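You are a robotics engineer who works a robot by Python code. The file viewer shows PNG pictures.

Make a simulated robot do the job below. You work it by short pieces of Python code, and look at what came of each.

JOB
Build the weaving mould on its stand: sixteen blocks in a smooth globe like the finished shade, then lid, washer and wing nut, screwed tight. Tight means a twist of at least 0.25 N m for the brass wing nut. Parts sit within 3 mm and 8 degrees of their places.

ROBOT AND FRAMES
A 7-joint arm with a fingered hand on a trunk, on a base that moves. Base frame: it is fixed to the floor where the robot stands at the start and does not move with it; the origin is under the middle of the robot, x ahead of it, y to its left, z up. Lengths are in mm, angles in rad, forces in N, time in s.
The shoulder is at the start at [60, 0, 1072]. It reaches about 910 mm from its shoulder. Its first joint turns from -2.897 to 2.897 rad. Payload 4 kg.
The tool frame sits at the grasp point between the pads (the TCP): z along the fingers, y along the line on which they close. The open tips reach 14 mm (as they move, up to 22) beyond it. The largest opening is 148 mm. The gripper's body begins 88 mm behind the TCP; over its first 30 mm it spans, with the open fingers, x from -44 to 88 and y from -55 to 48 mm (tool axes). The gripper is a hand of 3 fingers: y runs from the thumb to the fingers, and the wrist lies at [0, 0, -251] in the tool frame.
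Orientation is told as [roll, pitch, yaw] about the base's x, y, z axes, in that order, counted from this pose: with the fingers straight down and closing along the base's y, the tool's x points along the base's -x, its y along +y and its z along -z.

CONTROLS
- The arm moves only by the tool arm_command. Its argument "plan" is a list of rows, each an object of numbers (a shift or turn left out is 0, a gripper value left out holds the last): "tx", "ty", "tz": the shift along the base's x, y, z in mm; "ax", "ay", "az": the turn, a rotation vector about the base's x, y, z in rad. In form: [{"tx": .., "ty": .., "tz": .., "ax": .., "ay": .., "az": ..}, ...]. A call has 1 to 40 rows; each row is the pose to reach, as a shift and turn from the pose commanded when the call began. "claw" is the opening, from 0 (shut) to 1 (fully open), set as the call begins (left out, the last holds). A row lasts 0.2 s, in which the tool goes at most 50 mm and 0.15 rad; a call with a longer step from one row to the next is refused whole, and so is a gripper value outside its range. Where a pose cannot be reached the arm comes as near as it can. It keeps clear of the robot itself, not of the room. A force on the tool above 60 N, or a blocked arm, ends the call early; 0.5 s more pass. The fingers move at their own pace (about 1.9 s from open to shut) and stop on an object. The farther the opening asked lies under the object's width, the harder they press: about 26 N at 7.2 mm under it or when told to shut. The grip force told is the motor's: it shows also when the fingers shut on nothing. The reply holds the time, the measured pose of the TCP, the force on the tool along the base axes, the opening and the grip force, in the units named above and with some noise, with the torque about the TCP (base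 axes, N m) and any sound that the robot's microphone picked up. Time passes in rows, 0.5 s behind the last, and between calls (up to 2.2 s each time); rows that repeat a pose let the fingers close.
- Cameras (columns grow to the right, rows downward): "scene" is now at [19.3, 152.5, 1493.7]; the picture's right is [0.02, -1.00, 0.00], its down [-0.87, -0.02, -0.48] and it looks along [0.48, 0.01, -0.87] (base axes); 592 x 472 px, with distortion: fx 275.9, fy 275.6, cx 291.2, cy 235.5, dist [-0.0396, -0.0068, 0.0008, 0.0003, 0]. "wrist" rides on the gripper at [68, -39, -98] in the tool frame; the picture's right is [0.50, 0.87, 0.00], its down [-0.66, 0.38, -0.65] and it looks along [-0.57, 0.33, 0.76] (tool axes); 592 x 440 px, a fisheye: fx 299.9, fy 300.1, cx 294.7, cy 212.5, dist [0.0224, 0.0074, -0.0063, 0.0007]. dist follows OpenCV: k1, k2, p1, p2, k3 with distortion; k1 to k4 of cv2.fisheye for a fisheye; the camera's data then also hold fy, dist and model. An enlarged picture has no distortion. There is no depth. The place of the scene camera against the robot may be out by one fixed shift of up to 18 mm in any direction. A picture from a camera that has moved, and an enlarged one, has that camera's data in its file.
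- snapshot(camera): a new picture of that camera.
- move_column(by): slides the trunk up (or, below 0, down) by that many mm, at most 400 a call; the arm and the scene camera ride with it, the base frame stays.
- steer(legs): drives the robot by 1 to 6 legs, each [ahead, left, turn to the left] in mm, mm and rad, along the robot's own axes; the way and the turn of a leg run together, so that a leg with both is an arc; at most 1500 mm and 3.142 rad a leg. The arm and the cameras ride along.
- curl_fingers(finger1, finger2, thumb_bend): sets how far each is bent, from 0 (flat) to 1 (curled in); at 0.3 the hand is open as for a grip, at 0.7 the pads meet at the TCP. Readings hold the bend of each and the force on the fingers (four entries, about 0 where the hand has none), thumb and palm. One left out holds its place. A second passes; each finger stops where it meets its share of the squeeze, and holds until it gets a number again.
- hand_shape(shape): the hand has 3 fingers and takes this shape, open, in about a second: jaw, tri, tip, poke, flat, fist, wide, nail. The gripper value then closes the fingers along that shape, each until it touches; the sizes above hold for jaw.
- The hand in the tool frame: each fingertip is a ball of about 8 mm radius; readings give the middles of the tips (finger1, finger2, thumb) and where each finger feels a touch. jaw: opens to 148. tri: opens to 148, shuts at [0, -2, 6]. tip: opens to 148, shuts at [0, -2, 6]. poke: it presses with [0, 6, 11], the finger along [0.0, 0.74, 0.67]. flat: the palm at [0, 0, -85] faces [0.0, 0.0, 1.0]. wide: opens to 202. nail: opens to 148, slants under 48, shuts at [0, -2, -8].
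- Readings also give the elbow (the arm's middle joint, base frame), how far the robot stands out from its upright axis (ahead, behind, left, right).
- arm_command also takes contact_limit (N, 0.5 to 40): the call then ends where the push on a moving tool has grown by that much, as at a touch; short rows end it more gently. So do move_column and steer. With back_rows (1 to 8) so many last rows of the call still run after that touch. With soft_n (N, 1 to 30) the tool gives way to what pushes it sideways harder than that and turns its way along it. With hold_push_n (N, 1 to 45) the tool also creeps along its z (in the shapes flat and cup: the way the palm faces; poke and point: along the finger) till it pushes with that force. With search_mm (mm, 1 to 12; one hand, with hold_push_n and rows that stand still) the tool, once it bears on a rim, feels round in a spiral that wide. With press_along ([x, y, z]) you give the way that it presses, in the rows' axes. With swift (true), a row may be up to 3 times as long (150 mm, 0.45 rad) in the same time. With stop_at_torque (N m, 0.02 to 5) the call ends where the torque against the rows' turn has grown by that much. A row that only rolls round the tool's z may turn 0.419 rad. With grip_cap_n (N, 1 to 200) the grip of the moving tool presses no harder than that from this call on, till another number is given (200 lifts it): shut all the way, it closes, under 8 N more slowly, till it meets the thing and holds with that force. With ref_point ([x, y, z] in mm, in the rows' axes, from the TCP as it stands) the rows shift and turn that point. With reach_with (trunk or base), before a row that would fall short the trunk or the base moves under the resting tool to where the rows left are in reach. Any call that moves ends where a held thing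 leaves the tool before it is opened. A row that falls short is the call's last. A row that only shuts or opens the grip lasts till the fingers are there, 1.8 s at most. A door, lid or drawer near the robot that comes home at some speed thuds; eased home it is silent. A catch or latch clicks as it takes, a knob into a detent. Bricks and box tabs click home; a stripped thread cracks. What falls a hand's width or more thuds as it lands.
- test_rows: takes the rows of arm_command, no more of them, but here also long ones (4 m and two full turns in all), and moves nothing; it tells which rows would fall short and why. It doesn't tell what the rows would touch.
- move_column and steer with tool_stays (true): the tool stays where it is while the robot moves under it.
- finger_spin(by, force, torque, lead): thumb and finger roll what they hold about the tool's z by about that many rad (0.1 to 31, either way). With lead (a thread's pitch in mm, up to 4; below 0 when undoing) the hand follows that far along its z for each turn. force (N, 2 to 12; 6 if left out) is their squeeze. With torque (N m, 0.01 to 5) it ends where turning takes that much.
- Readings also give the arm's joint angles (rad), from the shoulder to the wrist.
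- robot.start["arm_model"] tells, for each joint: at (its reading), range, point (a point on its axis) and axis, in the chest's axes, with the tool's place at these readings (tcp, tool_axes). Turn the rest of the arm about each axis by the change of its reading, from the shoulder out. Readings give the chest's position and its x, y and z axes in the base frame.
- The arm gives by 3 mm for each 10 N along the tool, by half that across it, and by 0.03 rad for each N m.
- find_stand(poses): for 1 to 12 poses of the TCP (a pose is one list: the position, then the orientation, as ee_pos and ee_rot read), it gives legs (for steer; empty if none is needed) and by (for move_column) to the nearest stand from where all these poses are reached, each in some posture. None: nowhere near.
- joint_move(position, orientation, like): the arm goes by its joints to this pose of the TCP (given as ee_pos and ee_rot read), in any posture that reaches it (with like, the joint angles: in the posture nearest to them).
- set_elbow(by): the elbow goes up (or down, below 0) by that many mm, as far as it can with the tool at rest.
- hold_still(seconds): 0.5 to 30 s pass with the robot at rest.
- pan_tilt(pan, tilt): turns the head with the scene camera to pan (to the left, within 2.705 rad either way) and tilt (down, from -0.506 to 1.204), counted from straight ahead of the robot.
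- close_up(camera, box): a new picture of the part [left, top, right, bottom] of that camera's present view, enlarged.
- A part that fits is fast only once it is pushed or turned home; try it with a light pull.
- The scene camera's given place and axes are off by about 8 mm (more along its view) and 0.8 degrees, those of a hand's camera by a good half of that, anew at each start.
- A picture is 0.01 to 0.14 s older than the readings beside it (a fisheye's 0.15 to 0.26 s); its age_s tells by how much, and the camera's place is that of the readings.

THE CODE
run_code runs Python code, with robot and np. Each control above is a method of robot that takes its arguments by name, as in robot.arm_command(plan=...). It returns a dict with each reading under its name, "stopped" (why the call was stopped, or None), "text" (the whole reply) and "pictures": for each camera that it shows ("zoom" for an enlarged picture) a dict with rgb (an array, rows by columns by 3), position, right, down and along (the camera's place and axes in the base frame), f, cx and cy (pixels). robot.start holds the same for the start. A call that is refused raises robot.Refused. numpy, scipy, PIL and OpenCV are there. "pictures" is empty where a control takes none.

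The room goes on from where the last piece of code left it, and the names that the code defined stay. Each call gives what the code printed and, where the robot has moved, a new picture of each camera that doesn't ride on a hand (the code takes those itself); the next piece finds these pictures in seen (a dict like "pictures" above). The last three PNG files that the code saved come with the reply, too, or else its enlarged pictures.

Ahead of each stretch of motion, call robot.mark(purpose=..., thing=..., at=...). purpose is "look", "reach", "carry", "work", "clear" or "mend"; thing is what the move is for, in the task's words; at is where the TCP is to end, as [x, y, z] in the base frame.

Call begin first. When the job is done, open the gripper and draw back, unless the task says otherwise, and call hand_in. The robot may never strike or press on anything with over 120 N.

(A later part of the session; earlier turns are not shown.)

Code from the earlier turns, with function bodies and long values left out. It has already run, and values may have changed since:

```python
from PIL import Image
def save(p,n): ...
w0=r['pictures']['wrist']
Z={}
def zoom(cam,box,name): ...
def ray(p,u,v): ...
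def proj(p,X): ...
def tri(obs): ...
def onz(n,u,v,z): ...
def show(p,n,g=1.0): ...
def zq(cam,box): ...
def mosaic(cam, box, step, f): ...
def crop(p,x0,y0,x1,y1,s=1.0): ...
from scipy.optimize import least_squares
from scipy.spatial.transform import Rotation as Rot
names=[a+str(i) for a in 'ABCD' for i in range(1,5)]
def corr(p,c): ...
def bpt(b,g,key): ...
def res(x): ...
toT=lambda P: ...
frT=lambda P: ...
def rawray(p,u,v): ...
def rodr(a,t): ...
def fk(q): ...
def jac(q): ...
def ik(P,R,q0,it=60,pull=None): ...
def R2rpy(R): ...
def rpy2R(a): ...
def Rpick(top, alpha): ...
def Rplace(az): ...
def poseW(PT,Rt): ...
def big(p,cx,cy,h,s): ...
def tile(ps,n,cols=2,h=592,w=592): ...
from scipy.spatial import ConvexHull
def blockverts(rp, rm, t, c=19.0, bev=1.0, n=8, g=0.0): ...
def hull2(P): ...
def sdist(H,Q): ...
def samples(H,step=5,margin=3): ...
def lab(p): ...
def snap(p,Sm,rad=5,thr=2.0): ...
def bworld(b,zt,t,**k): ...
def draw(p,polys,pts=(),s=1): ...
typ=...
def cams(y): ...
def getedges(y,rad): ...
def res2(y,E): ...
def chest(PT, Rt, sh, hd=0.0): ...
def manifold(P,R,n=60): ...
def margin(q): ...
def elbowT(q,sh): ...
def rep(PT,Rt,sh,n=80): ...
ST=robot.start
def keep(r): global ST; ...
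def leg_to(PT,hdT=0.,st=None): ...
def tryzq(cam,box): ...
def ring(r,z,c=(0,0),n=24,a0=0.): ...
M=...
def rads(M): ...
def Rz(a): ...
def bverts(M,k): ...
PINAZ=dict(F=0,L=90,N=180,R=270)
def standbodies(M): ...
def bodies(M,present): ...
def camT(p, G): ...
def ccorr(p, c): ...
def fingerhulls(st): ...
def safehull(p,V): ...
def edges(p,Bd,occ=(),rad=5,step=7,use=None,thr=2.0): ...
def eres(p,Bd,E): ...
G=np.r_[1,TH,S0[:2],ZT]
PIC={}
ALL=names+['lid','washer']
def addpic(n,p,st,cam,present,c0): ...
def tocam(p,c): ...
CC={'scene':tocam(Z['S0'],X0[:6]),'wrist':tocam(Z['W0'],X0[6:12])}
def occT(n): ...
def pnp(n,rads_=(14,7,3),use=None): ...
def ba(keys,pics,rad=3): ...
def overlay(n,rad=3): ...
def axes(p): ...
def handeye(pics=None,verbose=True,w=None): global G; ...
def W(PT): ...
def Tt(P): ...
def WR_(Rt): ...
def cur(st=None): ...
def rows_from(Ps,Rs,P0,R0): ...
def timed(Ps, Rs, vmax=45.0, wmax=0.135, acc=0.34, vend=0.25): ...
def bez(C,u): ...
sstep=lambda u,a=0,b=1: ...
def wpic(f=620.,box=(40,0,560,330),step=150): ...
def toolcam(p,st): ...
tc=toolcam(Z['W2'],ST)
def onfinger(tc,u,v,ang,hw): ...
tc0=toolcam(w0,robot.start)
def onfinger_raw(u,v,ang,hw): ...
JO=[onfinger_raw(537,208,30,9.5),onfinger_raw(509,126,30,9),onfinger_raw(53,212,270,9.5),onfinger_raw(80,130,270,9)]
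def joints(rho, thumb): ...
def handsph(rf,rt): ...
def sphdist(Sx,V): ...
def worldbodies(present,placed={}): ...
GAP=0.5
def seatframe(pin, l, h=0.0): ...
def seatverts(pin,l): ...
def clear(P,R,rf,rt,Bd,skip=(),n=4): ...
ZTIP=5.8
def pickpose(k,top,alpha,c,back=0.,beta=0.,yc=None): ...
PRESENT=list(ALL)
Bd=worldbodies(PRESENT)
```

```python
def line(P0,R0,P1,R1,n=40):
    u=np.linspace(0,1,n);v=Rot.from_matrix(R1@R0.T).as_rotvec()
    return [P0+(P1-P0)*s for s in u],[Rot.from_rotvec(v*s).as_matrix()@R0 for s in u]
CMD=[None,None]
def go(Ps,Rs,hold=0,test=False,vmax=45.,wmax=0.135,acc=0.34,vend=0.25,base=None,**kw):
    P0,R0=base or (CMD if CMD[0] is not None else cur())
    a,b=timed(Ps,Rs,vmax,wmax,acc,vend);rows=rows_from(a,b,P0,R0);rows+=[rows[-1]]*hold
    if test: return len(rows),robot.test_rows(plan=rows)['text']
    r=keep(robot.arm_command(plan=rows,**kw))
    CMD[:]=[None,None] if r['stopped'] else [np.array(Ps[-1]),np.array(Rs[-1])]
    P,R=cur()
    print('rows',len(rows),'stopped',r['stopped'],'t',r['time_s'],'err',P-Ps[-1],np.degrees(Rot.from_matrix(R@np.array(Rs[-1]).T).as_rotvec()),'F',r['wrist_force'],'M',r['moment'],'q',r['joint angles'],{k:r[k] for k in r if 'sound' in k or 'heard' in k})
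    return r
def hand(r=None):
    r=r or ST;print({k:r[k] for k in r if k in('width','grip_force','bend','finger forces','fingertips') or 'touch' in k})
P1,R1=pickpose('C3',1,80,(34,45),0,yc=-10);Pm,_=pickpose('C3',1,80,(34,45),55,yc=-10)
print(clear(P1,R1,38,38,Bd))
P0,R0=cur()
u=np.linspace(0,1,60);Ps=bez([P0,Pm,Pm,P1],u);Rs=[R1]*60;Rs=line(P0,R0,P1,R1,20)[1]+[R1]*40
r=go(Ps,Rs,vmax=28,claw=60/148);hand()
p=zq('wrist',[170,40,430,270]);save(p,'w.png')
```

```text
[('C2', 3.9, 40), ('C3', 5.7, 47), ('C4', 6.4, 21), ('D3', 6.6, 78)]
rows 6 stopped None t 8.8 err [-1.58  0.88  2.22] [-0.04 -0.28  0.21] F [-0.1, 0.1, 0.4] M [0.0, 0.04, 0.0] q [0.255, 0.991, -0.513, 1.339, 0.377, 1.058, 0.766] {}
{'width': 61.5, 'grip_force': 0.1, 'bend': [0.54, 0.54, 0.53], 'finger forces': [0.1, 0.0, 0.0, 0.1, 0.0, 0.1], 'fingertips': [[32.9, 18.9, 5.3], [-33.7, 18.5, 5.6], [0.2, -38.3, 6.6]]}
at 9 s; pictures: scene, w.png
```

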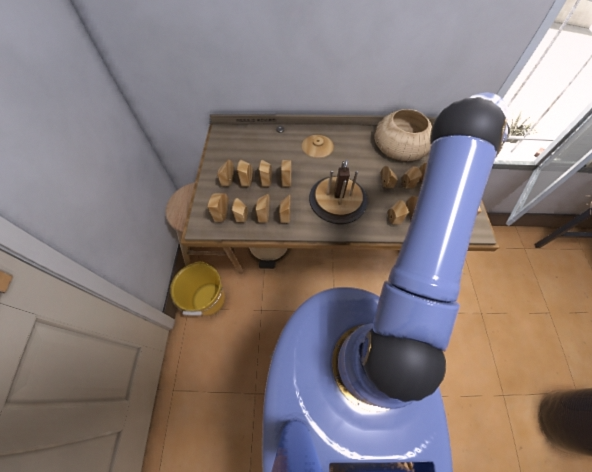

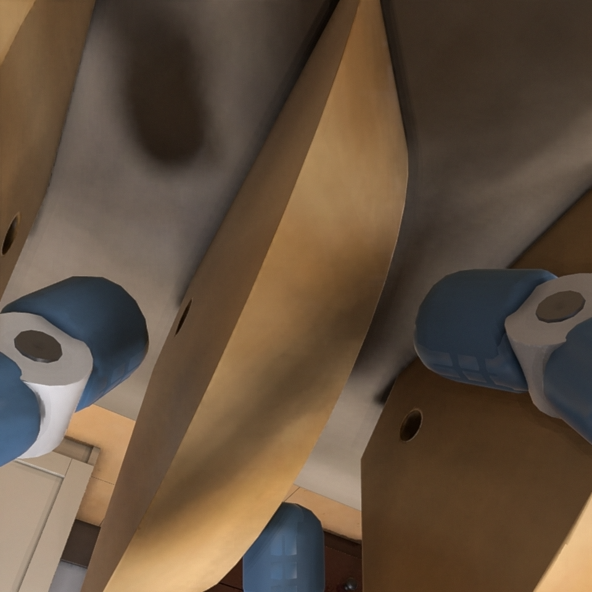

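```python
SPH=np.array([[a,b,c] for a in(-1,0,1) for b in(-1,0,1) for c in(-1,0,1) if(a,b,c)!=(0,0,0)],float);SPH/=np.linalg.norm(SPH,axis=1)[:,None]
def rhos(st):
    t=np.array(st['fingertips']);return np.hypot(t[:,0],t[:,1])
def fingerhulls(st,m=2.5):
    P,R=cur(st);out=[]
    for rho,ang,th in zip(rhos(st),(30,150,270),(0,0,1)):
        J=joints(rho,th);d=np.array([np.cos(np.radians(ang)),np.sin(np.radians(ang)),0]);X=[j[0]*d+[0,0,j[1]] for j in J];rr=[13,13,11.5,9]
        for i in range(3): out.append(np.r_[X[i]+(rr[i]+m)*SPH,X[i+1]+(rr[i+1]+m)*SPH]@R.T+P)
    out.append(np.r_[ring(58,-85),ring(58,-136),ring(48,-260)]@R.T+P)
    return out
def occT(n):
    o=[(V-G[2:5])@Rz(G[1])/G[0] for V in fingerhulls(PIC[n]['st'])]
    if PIC[n]['cam']=='wrist': o=o[:-1]
    return o+PIC[n].get('occ',[])
Z['W3']=wpic(720.);addpic('W3',Z['W3'],ST,'wrist',PRESENT,CC['wrist'])
print(pnp('W3',(14,7,3)));handeye()
Image.fromarray(overlay('W3')).resize((1200,792)).save('o.png')
robot.mark(purpose='reach',thing='bottom-layer block',at=list(map(float,P1)))
r=keep(robot.arm_command(plan=[dict(tx=0)],claw=0));print(r['text'])
p=zq('wrist',[170,40,430,270]);save(p,'w.png')
```

```text
(np.float64(0.3077461890957684), 464)
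scale 1.0286 yaw 16.025 [595.46  76.76 770.7 ] sd 0.0035 0.21 [1.21 1.17 3.1 ]
scene [ -0.21  -9.76 -13.81] [-0.19 -0.48  0.11]
wrist [-1.13  1.85  3.72] [ 0.11 -0.01  0.29]
S0 [ 0.21 -0.35 -0.06] [-0.01 -0.01  0.  ]
W0 [0.17 0.98 1.08] [-0.08 -0.09  0.01]
S1 [-0.32  0.28 -0.12] [-0.02 -0.   -0.01]
W1 [-0.05 -1.    0.12] [ 0.04 -0.07 -0.14]
W2 [-0.56 -0.21 -2.42] [ 0.04 -0.07  0.11]
W3 [0.49 0.28 1.33] [-0.   -0.07  0.05]
time_s: 10.3
ee_pos: [614.2, -246.3, 819.4]
ee_rot: [0.004, -0.168, -2.858]
wrist_force: [-0.2, 0.1, 0.1]
mean force: [-0.02, 0.08, 0.02]
moment: [0.04, 0.0, 0.02]
width: 38.3
grip_force: 25.9
shape: jaw
bend: [0.65, 0.65, 0.59]
finger forces: [6.3, 6.4, 0.1, 0.0, 12.7, 0.0]
fingertips: [[15.6, 12.3, 3.4], [-15.0, 11.5, 2.9], [0.4, -25.7, 4.3]]
touch: [[14.8, 7.1, 3.1], [-14.8, 6.4, 3.3], [0.2, -22.0, 5.6]]
joint angles: [0.255, 0.991, -0.513, 1.339, 0.377, 1.058, 0.766]
elbow: [415.0, -89.6, 1229.8]
joints allow a turn about the tool's z of: [2.618, -4.538]
trunk travel left (down, up): [-507.0, 83.0]
robot x, y, heading: [56.6, -96.2, 0.281]
stands out: [609.0, 325.0, 330.0, 353.0]
chest position: [56.2, -95.5, 1072.8]
chest axes: [[0.961, 0.2765, -0.0002], [-0.2765, 0.961, 0.0001], [0.0002, 0.0, 1.0]]
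head pan, tilt: [0.019, 1.065]
at 10 s; pictures: scene, o.png, w.png
```

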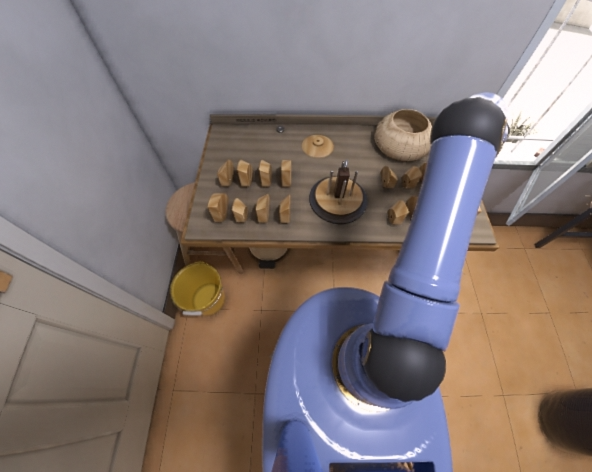

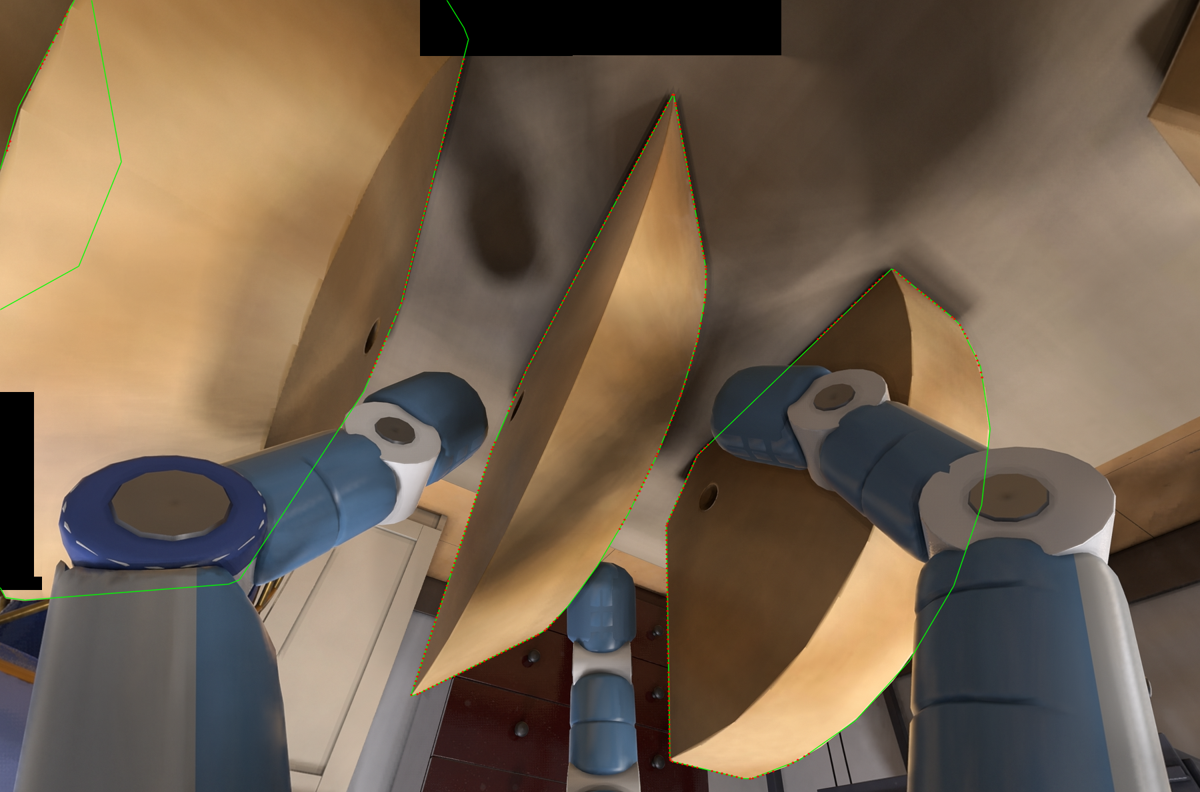

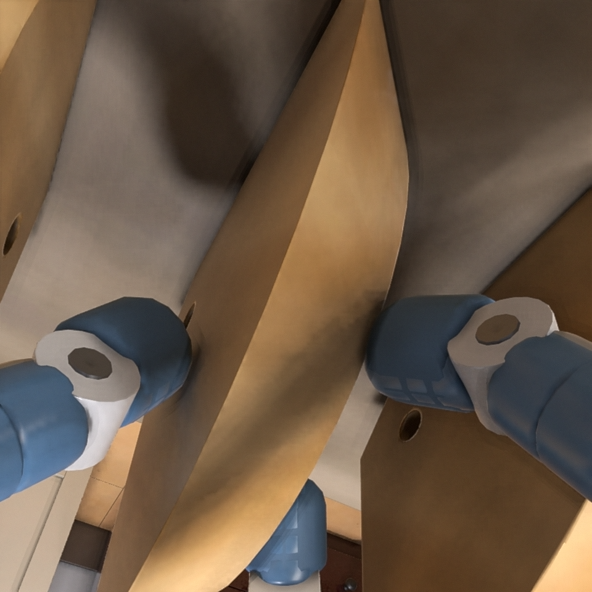

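```python
print(P1,PIC['W3']['st']['ee_pos'],ST['ee_pos'],PIC['W2']['p']['position'],PIC['W3']['p']['position'],PIC['W3']['p']['age_s'])
Z['W4']=wpic(720.);print(Z['W4']['position'])
addpic('W4',Z['W4'],ST,'wrist',PRESENT,CC['wrist'])
print(pnp('W4',(14,7,3),use=[k for k in names if k!='C3']))
WT={'W2':0.3,'W3':0.3}
handeye(w=WT)
print(PIC['W3']['T']['position'],PIC['W4']['T']['position'])
for i in range(3):
    r=robot.snapshot(camera='wrist');print(r['pictures']['wrist']['position'],r.get('ee_pos'),r.get('time_s'))
Image.fromarray(overlay('W4')).save('o.png')
```

```text
[ 615.68 -247.18  817.18] [614.1, -246.3, 819.4] [614.2, -246.3, 819.4] [ 700.6 -179.5 1004.3] [ 684.4 -185.4  905.2] 0.195
[ 684.5 -185.4  905.2]
(np.float64(0.24362214894189513), 234)
scale 1.0272 yaw 16.099 [594.99  76.51 771.61] sd 0.0035 0.22 [1.25 1.21 3.12]
scene [  0.82  -9.83 -13.61] [-0.19 -0.51  0.05]
wrist [-1.52  2.09  3.93] [0.19 0.05 0.22]
S0 [ 0.17 -0.31 -0.06] [-0.01 -0.01 -0.  ]
W0 [0.05 1.05 0.59] [-0.1  -0.01  0.03]
S1 [-0.27  0.25 -0.12] [-0.02 -0.   -0.01]
W1 [-0.02 -1.05 -0.38] [ 0.   -0.01 -0.12]
W2 [-0.2  -0.07 -0.94] [ 0.03 -0.04  0.03]
W3 [0.11 0.08 0.14] [ 0.02 -0.04  0.02]
W4 [0.06 0.03 0.14] [-0.08  0.04  0.1 ]
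[   8.49 -270.16  128.35] [   8.56 -270.36  129.25]
[ 684.5 -185.4  905.2] None None
[ 684.5 -185.4  905.2] None None
[ 684.5 -185.4  905.2] None None
at 10 s; pictures: o.png
```

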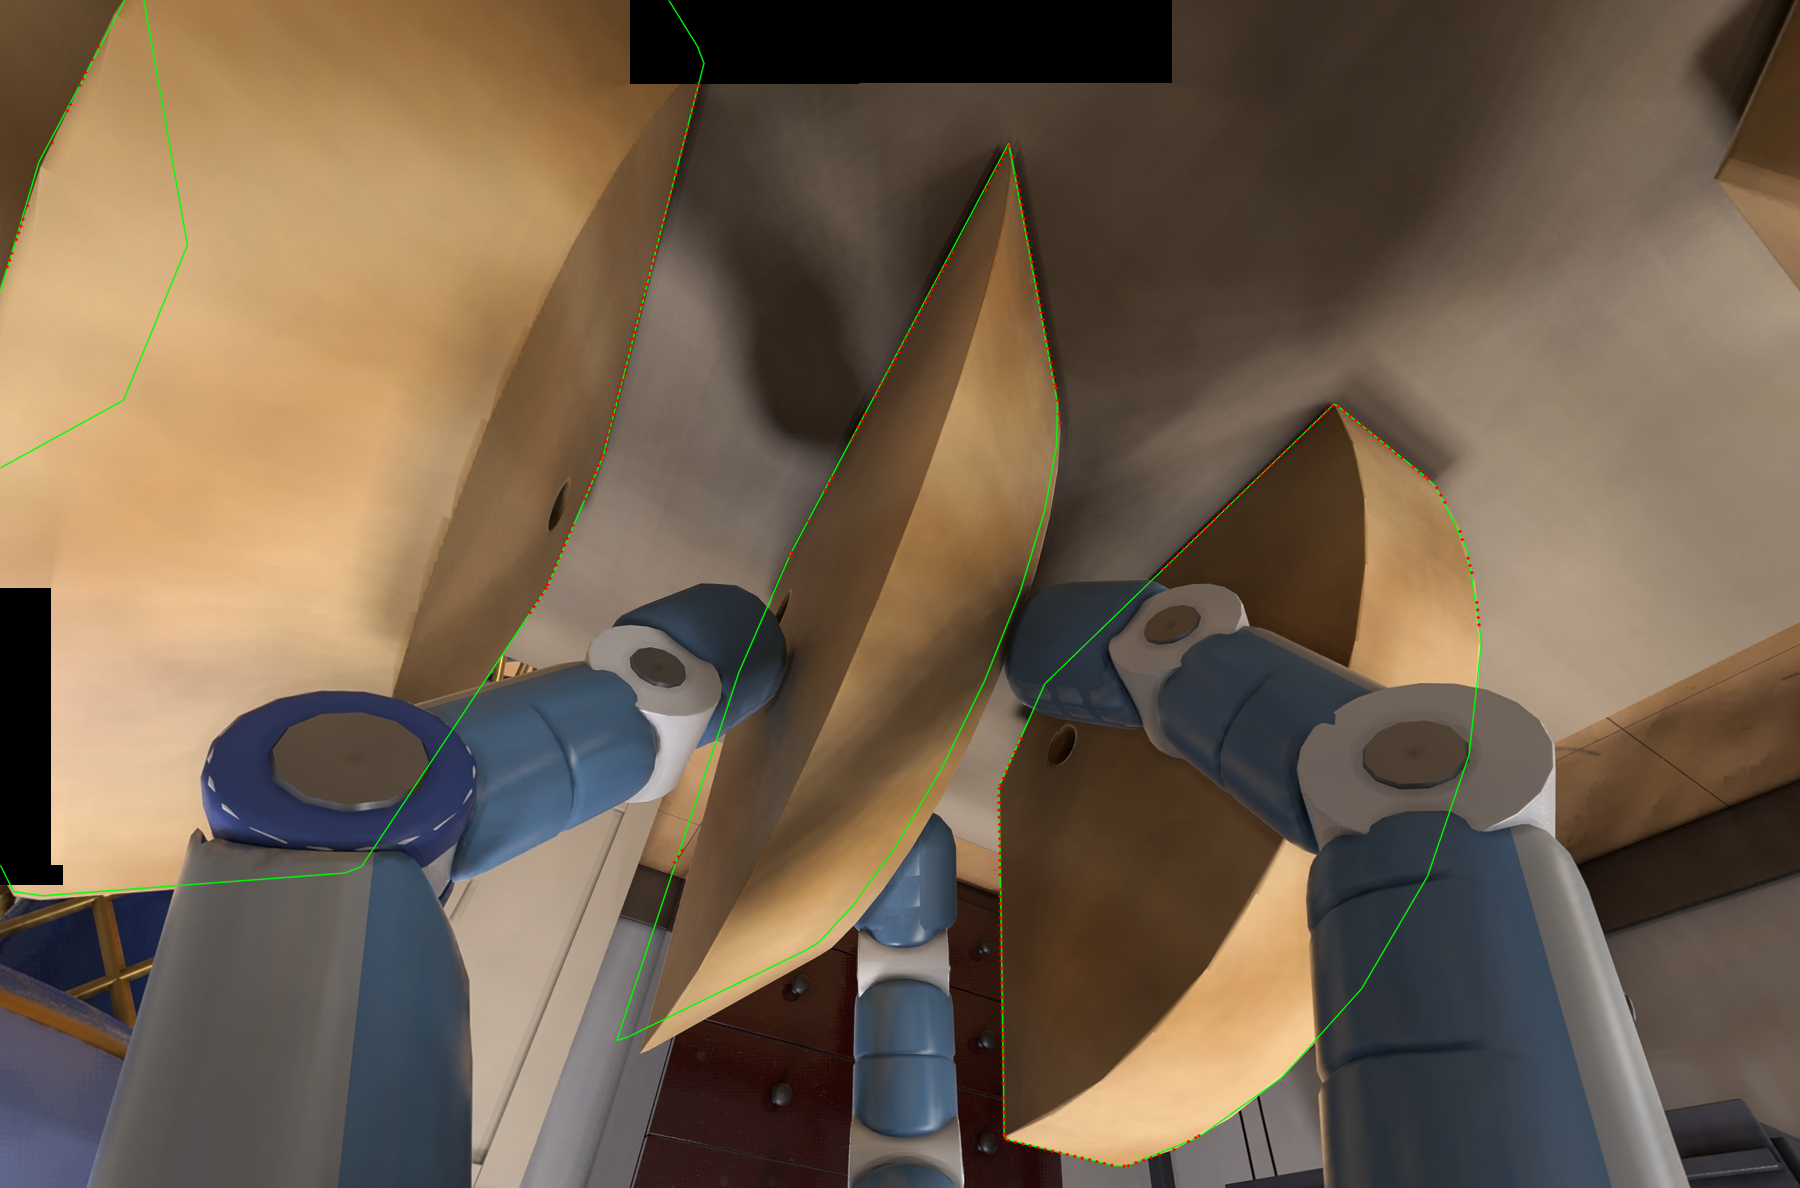

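```python
def H4(P,R): T=np.eye(4);T[:3,:3]=R;T[:3,3]=P;return T
def inv(T): return np.linalg.inv(T)
def app(T,V): return np.asarray(V,float)@T[:3,:3].T+T[:3,3]
def d6(c): return H4(c[:3],Rot.from_rotvec(c[3:]).as_matrix())
# commanded-pose chain (less noisy than single readings)
Pa,Ra=pickpose('C3',1,80,(33,39),back=98);Pa=np.array([630.74,-239.82,921.1])
Pr,Rr=cur(PIC['W2']['st'])
Ra=Rs_prev=Rz(0.)@Rot.from_euler('z',np.radians(15.967)).as_matrix()@Rpick(1,np.radians(80))
CH={'W2':(Pa,Ra),'W3':(P1+Pa-Pr,R1@Rr.T@Ra)};CH['W4']=CH['W3']
CMD[:]=CH['W4']
MOUNT=inv(H4(*cur(PIC['W4']['st'])))@H4(Z['W4']['position'],axes(Z['W4']));print(MOUNT)
MOUNT=np.mean([inv(H4(*cur(PIC[n]['st'])))@H4(PIC[n]['p']['position'],axes(PIC[n]['p'])) for n in('W0','W1','W2','W3')],0)
MOUNT[:3,:3]=Rot.from_matrix(MOUNT[:3,:3]).as_matrix();print(MOUNT)
def setpose(p,T):
    q=dict(p);q['position']=T[:3,3].copy();q['right'],q['down'],q['along']=T[:3,:3].T;return q
def chainpic(n,P,R): PIC[n]['p']=setpose(PIC[n]['p'],H4(P,R)@MOUNT)
for n in CH: chainpic(n,*CH[n])
WT={'W4':0.5};handeye(w=WT)
LAYER={k:{(0,1):1,(1,0):1,(1,2):2,(2,3):3,(3,2):3,(3,4):4,(4,3):4}[typ[k]] for k in names}
def canon(l):  # real millimetres, w = up
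    R=rads(M);return G[0]*blockverts(R[l],R[l-1],M['t'],M['c'],M['bev'])
def tableframe(k,top):
    A=np.eye(3) if top>0 else np.array([[0,0,1.],[0,-1,0],[1,0,0]])
    return H4(W([M[k+'x'],M[k+'y'],0]),WR_(Rz(M[k+'a'])@A))
def seatW(pin,l,h=0.):
    O,A=seatframe(pin,l);return H4(W(O)+[0,0,h],WR_(A))
def camtool(p): return ccorr(setpose(p,MOUNT),CC['wrist'])
def inhand(p,st,l,T0,rads_=(25,12,6,3),prior=(3.,0.04),name=None,occ=()):
    tc=camtool(p);s2=dict(st);s2['ee_pos']=[0,0,0];s2['ee_rot']=R2rpy(np.eye(3));oc=fingerhulls(s2)[:-1]
    oc=oc[:3]+oc[6:]+list(occ);V=canon(l);C=H4([35,0,35],np.eye(3));c=np.zeros(6)
    Tof=lambda c:T0@C@d6(c)@inv(C)
    for rad in rads_:
        E,Hh=edges(tc,{'b':app(Tof(c),V)},oc,rad,step=6)
        f=lambda c:np.r_[eres(tc,{'b':app(Tof(c),V)},E)*0.5,c[:3]/prior[0],c[3:]/prior[1]]
        s=least_squares(f,c,loss='cauchy',f_scale=max(0.5,rad/8),x_scale=[1,1,1,.01,.01,.01]);c=s.x
    E,Hh=edges(tc,{'b':app(Tof(c),V)},oc,3,step=6)
    print('inhand shift',c[:3],'turn',np.degrees(c[3:]),'med',np.median(np.abs(s.fun)).round(2),len(s.fun))
    if name: Image.fromarray(draw(tc,Hh.values(),[e[0] for e in E.values()])).save(name)
    return Tof(c)
HB0=inv(H4(*CMD))@tableframe('C3',1)
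HB=inhand(Z['W4'],ST,1,HB0)
print(HB0,HB,sep='\n')
print('faces y at grip',[app(inv(HB),t) for t in ST['touch']], M['t']*G[0]/2)
tc=toolcam(Z['W4'],ST)
print('f1 PIP',onfinger(tc,1414,754,30,9.5),'DIP',onfinger(tc,1172,624,30,9),'th PIP',onfinger(tc,351,757,270,9.5),'DIP',onfinger(tc,657,666,270,9),joints(19.5,0),joints(26,1))
```

```text
[[  0.5   -0.65  -0.57  69.  ]
 [  0.87   0.38   0.33 -38.4 ]
 [  0.    -0.65   0.76 -98.88]
 [  0.     0.     0.     1.  ]]
[[  0.5   -0.66  -0.57  68.16]
 [  0.87   0.38   0.33 -38.74]
 [ -0.    -0.65   0.76 -98.36]
 [  0.     0.     0.     1.  ]]
scale 1.0296 yaw 16.093 [595.67  76.85 770.57] sd 0.0034 0.21 [1.2  1.14 3.07]
scene [  0.27  -9.65 -14.53] [-0.19 -0.51  0.05]
wrist [-1.6   1.74  3.69] [0.13 0.   0.24]
S0 [ 0.21 -0.34 -0.07] [-0.01 -0.01 -0.  ]
W0 [0.13 1.01 0.73] [-0.11 -0.07 -0.01]
S1 [-0.31  0.27 -0.12] [-0.02 -0.   -0.01]
W1 [-0.07 -1.01 -0.23] [ 0.01 -0.07 -0.16]
W2 [-0.52 -0.29 -0.72] [-0.07 -0.11  0.29]
W3 [0.51 0.3  0.33] [ 0.06 -0.05 -0.08]
W4 [0.03 0.06 0.  ] [-0.03  0.07 -0.02]
inhand shift [ 0.46 -1.11  0.51] turn [ 2.02  0.22 -0.1 ] med 0.04 252
[[  0.99   0.    -0.17 -26.42]
 [  0.    -1.     0.   -10.63]
 [ -0.17  -0.    -0.99  53.67]
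 [  0.     0.     0.     1.  ]]
[[  0.99  -0.    -0.17 -26.22]
 [  0.    -1.     0.04 -10.81]
 [ -0.17  -0.04  -0.99  52.95]
 [  0.     0.     0.     1.  ]]
faces y at grip [array([ 48.81, -16.1 ,  42.97]), array([ 19.58, -15.33,  47.67]), array([33.89, 12.92, 41.83])] 14.011069584699042
f1 PIP [ 55.04 -51.32] DIP [ 43.6  -19.43] th PIP [ 57.53 -52.7 ] DIP [ 39.05 -24.93] [[ 40.   -85.  ]
 [ 58.94 -50.47]
 [ 39.07 -15.63]
 [ 19.5    5.8 ]] [[ 40.   -85.  ]
 [ 62.9  -52.91]
 [ 34.78 -23.59]
 [ 26.     5.8 ]]
at 10 s; pictures: none, as the robot has not moved
```

```python
def joints(rho,thumb):
    if thumb: xs=[8,26,40.5,82];A=np.array([[50,-50.5,28,-23],[57.5,-52.7,39,-24.9],[64,-54,48,-24],[66.6,-56.5,78.5,-25]])
    else: xs=[8,19.5,40,82];A=np.array([[51,-50,37,-18],[55,-51.3,43.6,-19.4],[62.5,-53,55,-19.5],[68,-57,80,-25.6]])
    j=[np.interp(rho,xs,A[:,i]) for i in range(4)]
    return np.array([[40,-85],j[:2],j[2:],[rho,np.interp(rho,[8,26,40],[3,4,5.8])]])
def shoulder(st=None):
    st=st or ST;A=np.array(st['chest axes']).T;return H4(st['chest position'],Rot.from_matrix(A).as_matrix())
def tochest(P,R,C=None):
    T=inv(shoulder() if C is None else C)@H4(P,R);return T[:3,3],T[:3,:3]
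def follow(Ps,Rs,q0,C=None):
    q=np.array(q0);Q=[];em=0
    for P,R in zip(Ps,Rs):
        q,e=ik(*tochest(P,R,C),q,12);Q.append(q);em=max(em,e)
    return np.array(Q),em
def jointrot(P0,R0,P1,R1,q0,qg,u,C=None):
    C=shoulder() if C is None else C
    qa,_=ik(*tochest(P0,R0,C),q0);qb,e=ik(*tochest(P1,R1,C),qg)
    return [C[:3,:3]@fk(qa+(qb-qa)*s)[1] for s in u],qb,e
def pathclear(Ps,Rs,Bd,rf,rt,HB=None,l=None,skip=(),st=3):
    best={};eqs={k:ConvexHull(V).equations for k,V in Bd.items() if k not in skip};Sx=handsph(rf,rt);tag=['h%d'%i for i in range(len(Sx))]
    if HB is not None:
        V=canon(l);I=ConvexHull(V).simplices;V=np.r_[V,(V[I[:,0]]+V[I[:,1]])/2,V[I].mean(1)];V=app(HB,V);Sx=np.r_[Sx,np.c_[V,np.zeros(len(V))]];tag+=['blk']*len(V)
    for i in list(range(0,len(Ps),st))+[len(Ps)-1]:
        X=Sx[:,:3]@Rs[i].T+Ps[i]
        for k,eq in eqs.items():
            d=np.max(X@eq[:,:3].T+eq[:,3],1)-Sx[:,3];j=d.argmin()
            if k not in best or d[j]<best[k][0]: best[k]=(round(float(d[j]),1),tag[j],round(i/len(Ps),2))
    return sorted(best.items(),key=lambda kv:kv[1][0])[:6]
def hoverh(l,gap=10.): return (M['ph']-M['hp']-(l-1)*M['t'])*G[0]+gap
PRESENT.remove('C3');Bd=worldbodies(PRESENT)
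Tg=seatW('N',1,hoverh(1))@inv(HB);P0,R0=CMD;P1,R1=Tg[:3,3],Tg[:3,:3];print(Tt(P1),R1[:,2]@Rz(G[1]))
u=np.linspace(0,1,150)
Rs,qb,e=jointrot(P0,R0,P1,R1,ST['joint angles'],[-0.6,1.0,0.1,2.2,-1.8,1.7,0.2],sstep(u,0.16,0.97));print(qb,e)
up=np.array([0,0,1.])
Ps=bez([P0,P0+up*170,P0+up*190,W([-150,-120,240]),P1-R1[:,2]*110+up*50,P1+up*25,P1],u)
print(pathclear(Ps,Rs,Bd,19.5,26,HB,1))
Q,em=follow(Ps[::3],Rs[::3],ST['joint angles']);print(em,Q[::6],Q[-1],min(map(margin,Q)))
print(go(Ps,Rs,test=True))
```

```text
[-57.65   9.28 146.27] [ 0.81 -0.58 -0.04]
[-0.55  0.89  0.06  2.33 -1.93  1.6   0.06] 2.853801367372456e-05
[('table', (-0.1, 'blk', 0.0)), ('C4', (5.6, 'h21', 0.0)), ('D3', (5.9, 'h78', 0.0)), ('C2', (8.4, 'h40', 0.0)), ('post', (8.8, 'blk', 0.99)), ('pinN', (10.0, 'blk', 0.99))]
0.02306685144853107 [[ 0.26  1.   -0.51  1.33  0.38  1.06  0.77]
 [ 0.22  0.84 -0.56  1.32  0.32  1.23  0.79]
 [ 0.14  0.75 -0.58  1.33  0.24  1.36  0.78]
 [-0.    0.78 -0.55  1.28  0.03  1.59  0.63]
 [-0.25  0.85 -0.45  1.33 -0.29  1.74  0.35]
 [-0.55  0.89 -0.31  1.55 -0.67  1.72  0.07]
 [-0.79  0.87 -0.2   1.9  -1.07  1.56 -0.07]
 [-0.89  0.85 -0.21  2.22 -1.53  1.39  0.  ]
 [-0.88  0.9  -0.26  2.34 -1.83  1.35  0.13]] [-0.88  0.91 -0.26  2.33 -1.84  1.35  0.13] 0.2290622702132512
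(34, 'every row is in reach\nfingertips at the last pose, as now bent (base frame): [[533.0, 55.0, 909.0], [543.0, 83.0, 909.0], [541.0, 68.0, 947.0]]')
at 10 s; pictures: scene
```

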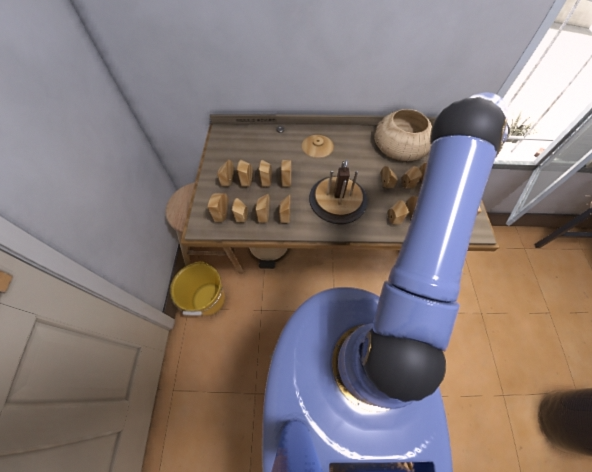

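```python
Ps=Ps+np.outer(sstep(u,0.5,1),up*2)
robot.mark(purpose='carry',thing='bottom-layer block',at=list(map(float,(seatW('N',1,31)@inv(HB))[:3,3])))
r=go(Ps,Rs,hold=1);hand();print(r['elbow'],r['chest position'])
w=robot.snapshot(camera='wrist')['pictures']['wrist'];save(w,'w.png')
save(zq('scene',[290,140,390,230]),'s.png')
```

```text
rows 35 stopped None t 17.7 err [-0.48  2.12  0.33] [ 0.15 -0.14 -0.2 ] F [-0.7, 0.1, -0.3] M [0.02, 0.02, -0.04] q [-0.883, 0.911, -0.265, 2.325, -1.827, 1.349, 0.131] {}
{'width': 32.9, 'grip_force': 26.4, 'bend': [0.71, 0.71, 0.6], 'finger forces': [20.6, 20.1, 0.0, 0.1, 25.6, 0.0], 'fingertips': [[4.7, 11.6, 0.1], [-5.9, 12.8, 0.6], [0.4, -25.7, 4.3]], 'touch': [[3.6, 8.0, 2.7], [-4.0, 8.3, 2.6], [-0.5, -21.7, 5.2]]}
[236.7, 180.7, 1252.8] [56.0, -95.3, 1073.0]
at 18 s; pictures: scene, w.png, s.png
```

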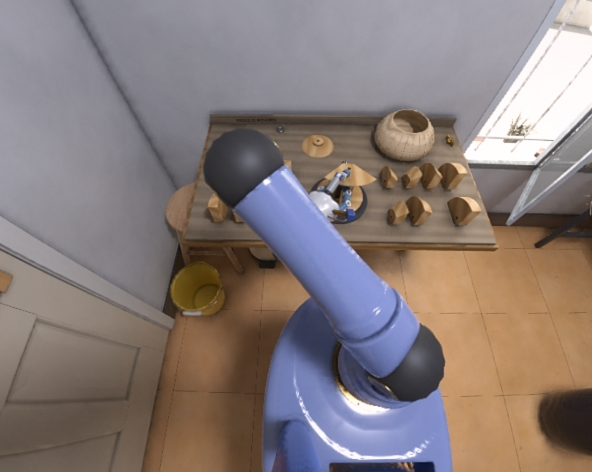

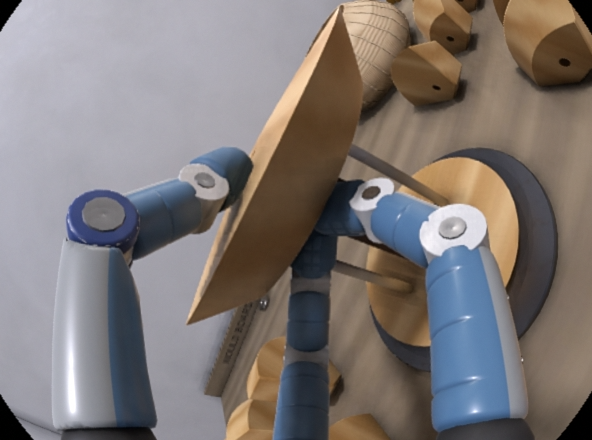

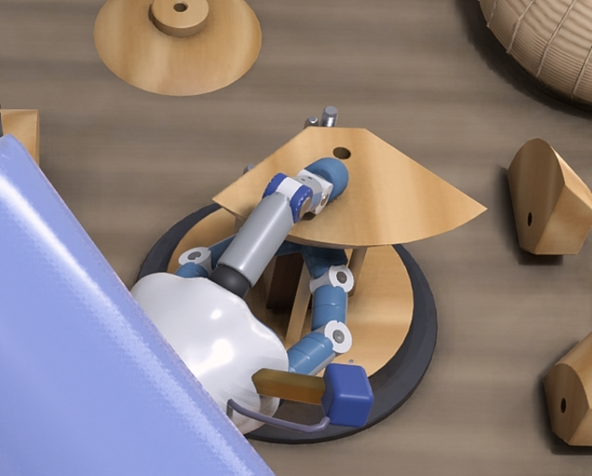

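```python
Z['W5']=wpic(640.,box=(120,0,592,440),step=150) if False else None
def wfull(f=560.,box=(130,0,570,400),step=160,lim=(0.9,1.0,1.2,0.85)):
    p=mosaic('wrist',box,step,f)
    return crop(p,max(0,int(p['cx']-lim[0]*f)),max(0,int(p['cy']-lim[1]*f)),int(p['cx']+lim[2]*f),int(p['cy']+lim[3]*f))
Z['W5']=wfull(700.)
HB1=inhand(Z['W5'],ST,1,HB,rads_=(50,35,20,10,5,3),prior=(5,0.1),name='o.png');print(HB1)
```

```text
inhand shift [ 0.07 -1.92  1.76] turn [-5.49  1.24  1.23] med 0.04 260
[[  0.99  -0.01  -0.15 -27.28]
 [ -0.02  -1.    -0.06  -4.72]
 [ -0.14   0.06  -0.99  50.6 ]
 [  0.     0.     0.     1.  ]]
at 18 s; pictures: o.png
```

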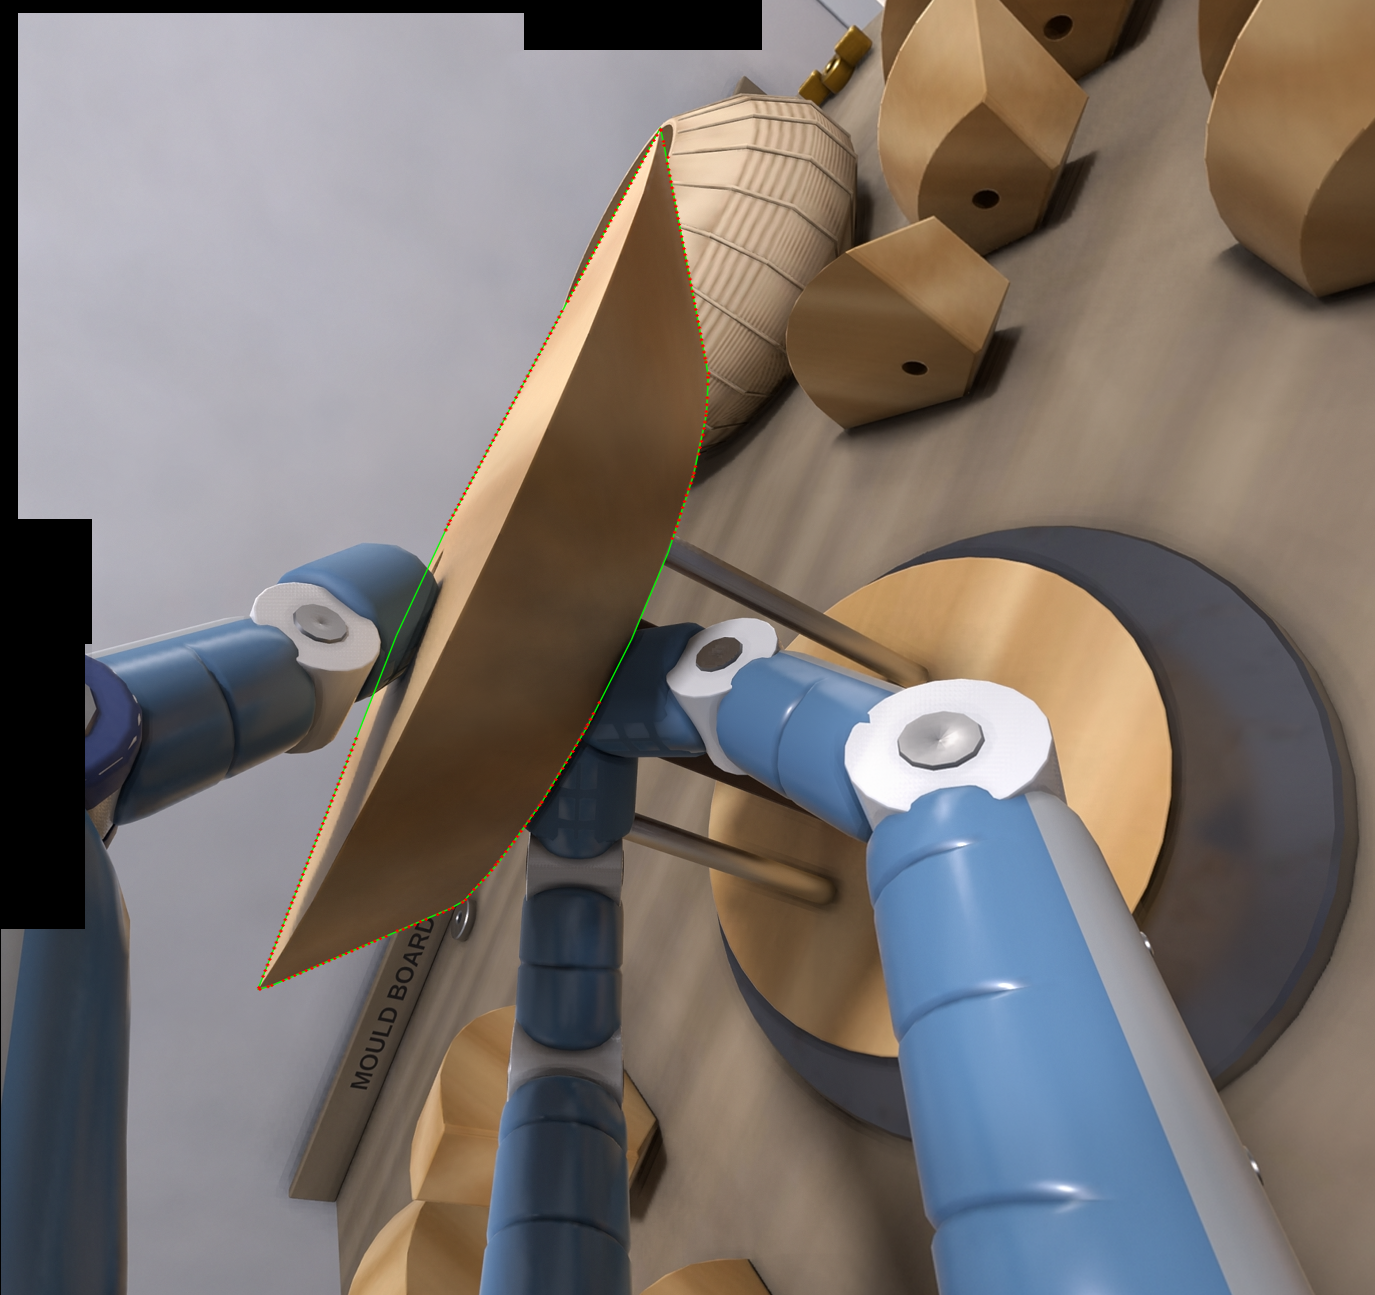

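```python
def toTv(V): return (np.asarray(V)-G[2:5])@Rz(G[1])/G[0]
def chainst(st=None):
    s=dict(st or ST)
    if CMD[0] is not None: s['ee_pos']=list(CMD[0]);s['ee_rot']=list(R2rpy(CMD[1]))
    return s
def addw(n,p,HB=None,l=None):
    st=chainst();p=setpose(p,H4(*cur(st))@MOUNT);Z[n]=p;addpic(n,p,st,'wrist',PRESENT,CC['wrist'])
    if HB is not None: PIC[n]['occ']=[toTv(app(H4(*cur(st))@HB,canon(l)))]
addw('W5',Z['W5'],HB1,1)
print(pnp('W5',(16,8,4,3)))
Image.fromarray(overlay('W5')).save('o.png')
def blockT(n,HB):  # held block's frame in real-size table axes, from one wrist picture alone
    T=PIC[n]['T'];tc=camtool(PIC[n]['p'])
    return H4(T['position']*G[0],axes(T))@inv(H4(tc['position'],axes(tc)))@HB
GW=lambda:H4(G[2:5],Rz(G[1]))
HOLE=lambda:np.array([M['pr']/np.sqrt(2)-GAP,-M['t']/2,M['pr']/np.sqrt(2)-GAP])*G[0]
def report(BTm,pin,l):
    S_=inv(GW())@seatW(pin,l);h=app(BTm,HOLE())-app(S_,HOLE())
    print('hole offset',h,'turn',np.degrees(Rot.from_matrix(BTm[:3,:3]@S_[:3,:3].T).as_rotvec()))
report(blockT('W5',HB1),'N',1);report(inv(GW())@H4(*CMD)@HB1,'N',1)
handeye(w=WT)
HB1=inhand(Z['W5'],ST,1,HB1,rads_=(40,20,10,5,3),prior=(8,0.1))
report(blockT('W5',HB1),'N',1);report(inv(GW())@H4(*CMD)@HB1,'N',1)
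Z['S2']=zq('scene',[300,145,385,225]);addpic('S2',Z['S2'],ST,'scene',PRESENT,CC['scene']);PIC['S2']['T']=setpose(Z['S2'],H4(PIC['S1']['T']['position'],axes(PIC['S1']['T'])))
BTm=blockT('W5',HB1);T=PIC['S2']['T']
hs=[hull2(proj(T,app(BTm,canon(1))/G[0]))]+[hull2(proj(T,V)) for V in bodies(M,['lid','D1','C1']).values()]
Image.fromarray(draw(T,hs,[proj(T,app(BTm,[HOLE()*[1,-1,1]])/G[0])],s=2)).save('s.png')
```

```text
(np.float64(0.327240521140538), 63)
hole offset [ -9.36   4.51 118.9 ] turn [3.19 3.53 1.38]
hole offset [ -2.52   2.26 118.84] turn [3.02 4.75 1.24]
scale 1.0331 yaw 15.563 [599.36  76.82 770.46] sd 0.002 0.08 [0.58 0.58 0.82]
scene [ -4.58 -13.23 -15.23] [-0.19 -0.27  0.49]
wrist [0.35 3.32 2.74] [ 0.29 -0.47  0.59]
S0 [ 0.24 -0.7  -0.08] [-0.01 -0.02  0.02]
W0 [-0.58  0.22  0.81] [-0.28  0.05 -0.05]
S1 [-0.47  0.56 -0.14] [-0.02 -0.01  0.  ]
W1 [-1.02 -0.92 -0.15] [-0.18  0.   -0.2 ]
W2 [-0.72  0.33 -0.08] [ 0.03 -0.19  0.22]
W3 [0.39 0.79 1.3 ] [ 0.16 -0.12 -0.15]
W4 [-0.03  0.3   0.49] [ 0.02  0.03 -0.06]
W5 [ 2.09 -0.48 -2.01] [0.16 0.72 0.34]
inhand shift [ 0.15 -1.14  0.99] turn [ 0.11 -0.01 -0.6 ] med 0.03 261
hole offset [ -9.4    4.52 119.3 ] turn [3.19 3.53 1.41]
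hole offset [ -6.87   3.63 117.9 ] turn [3.35 4.26 1.73]
at 18 s; pictures: o.png, s.png
```

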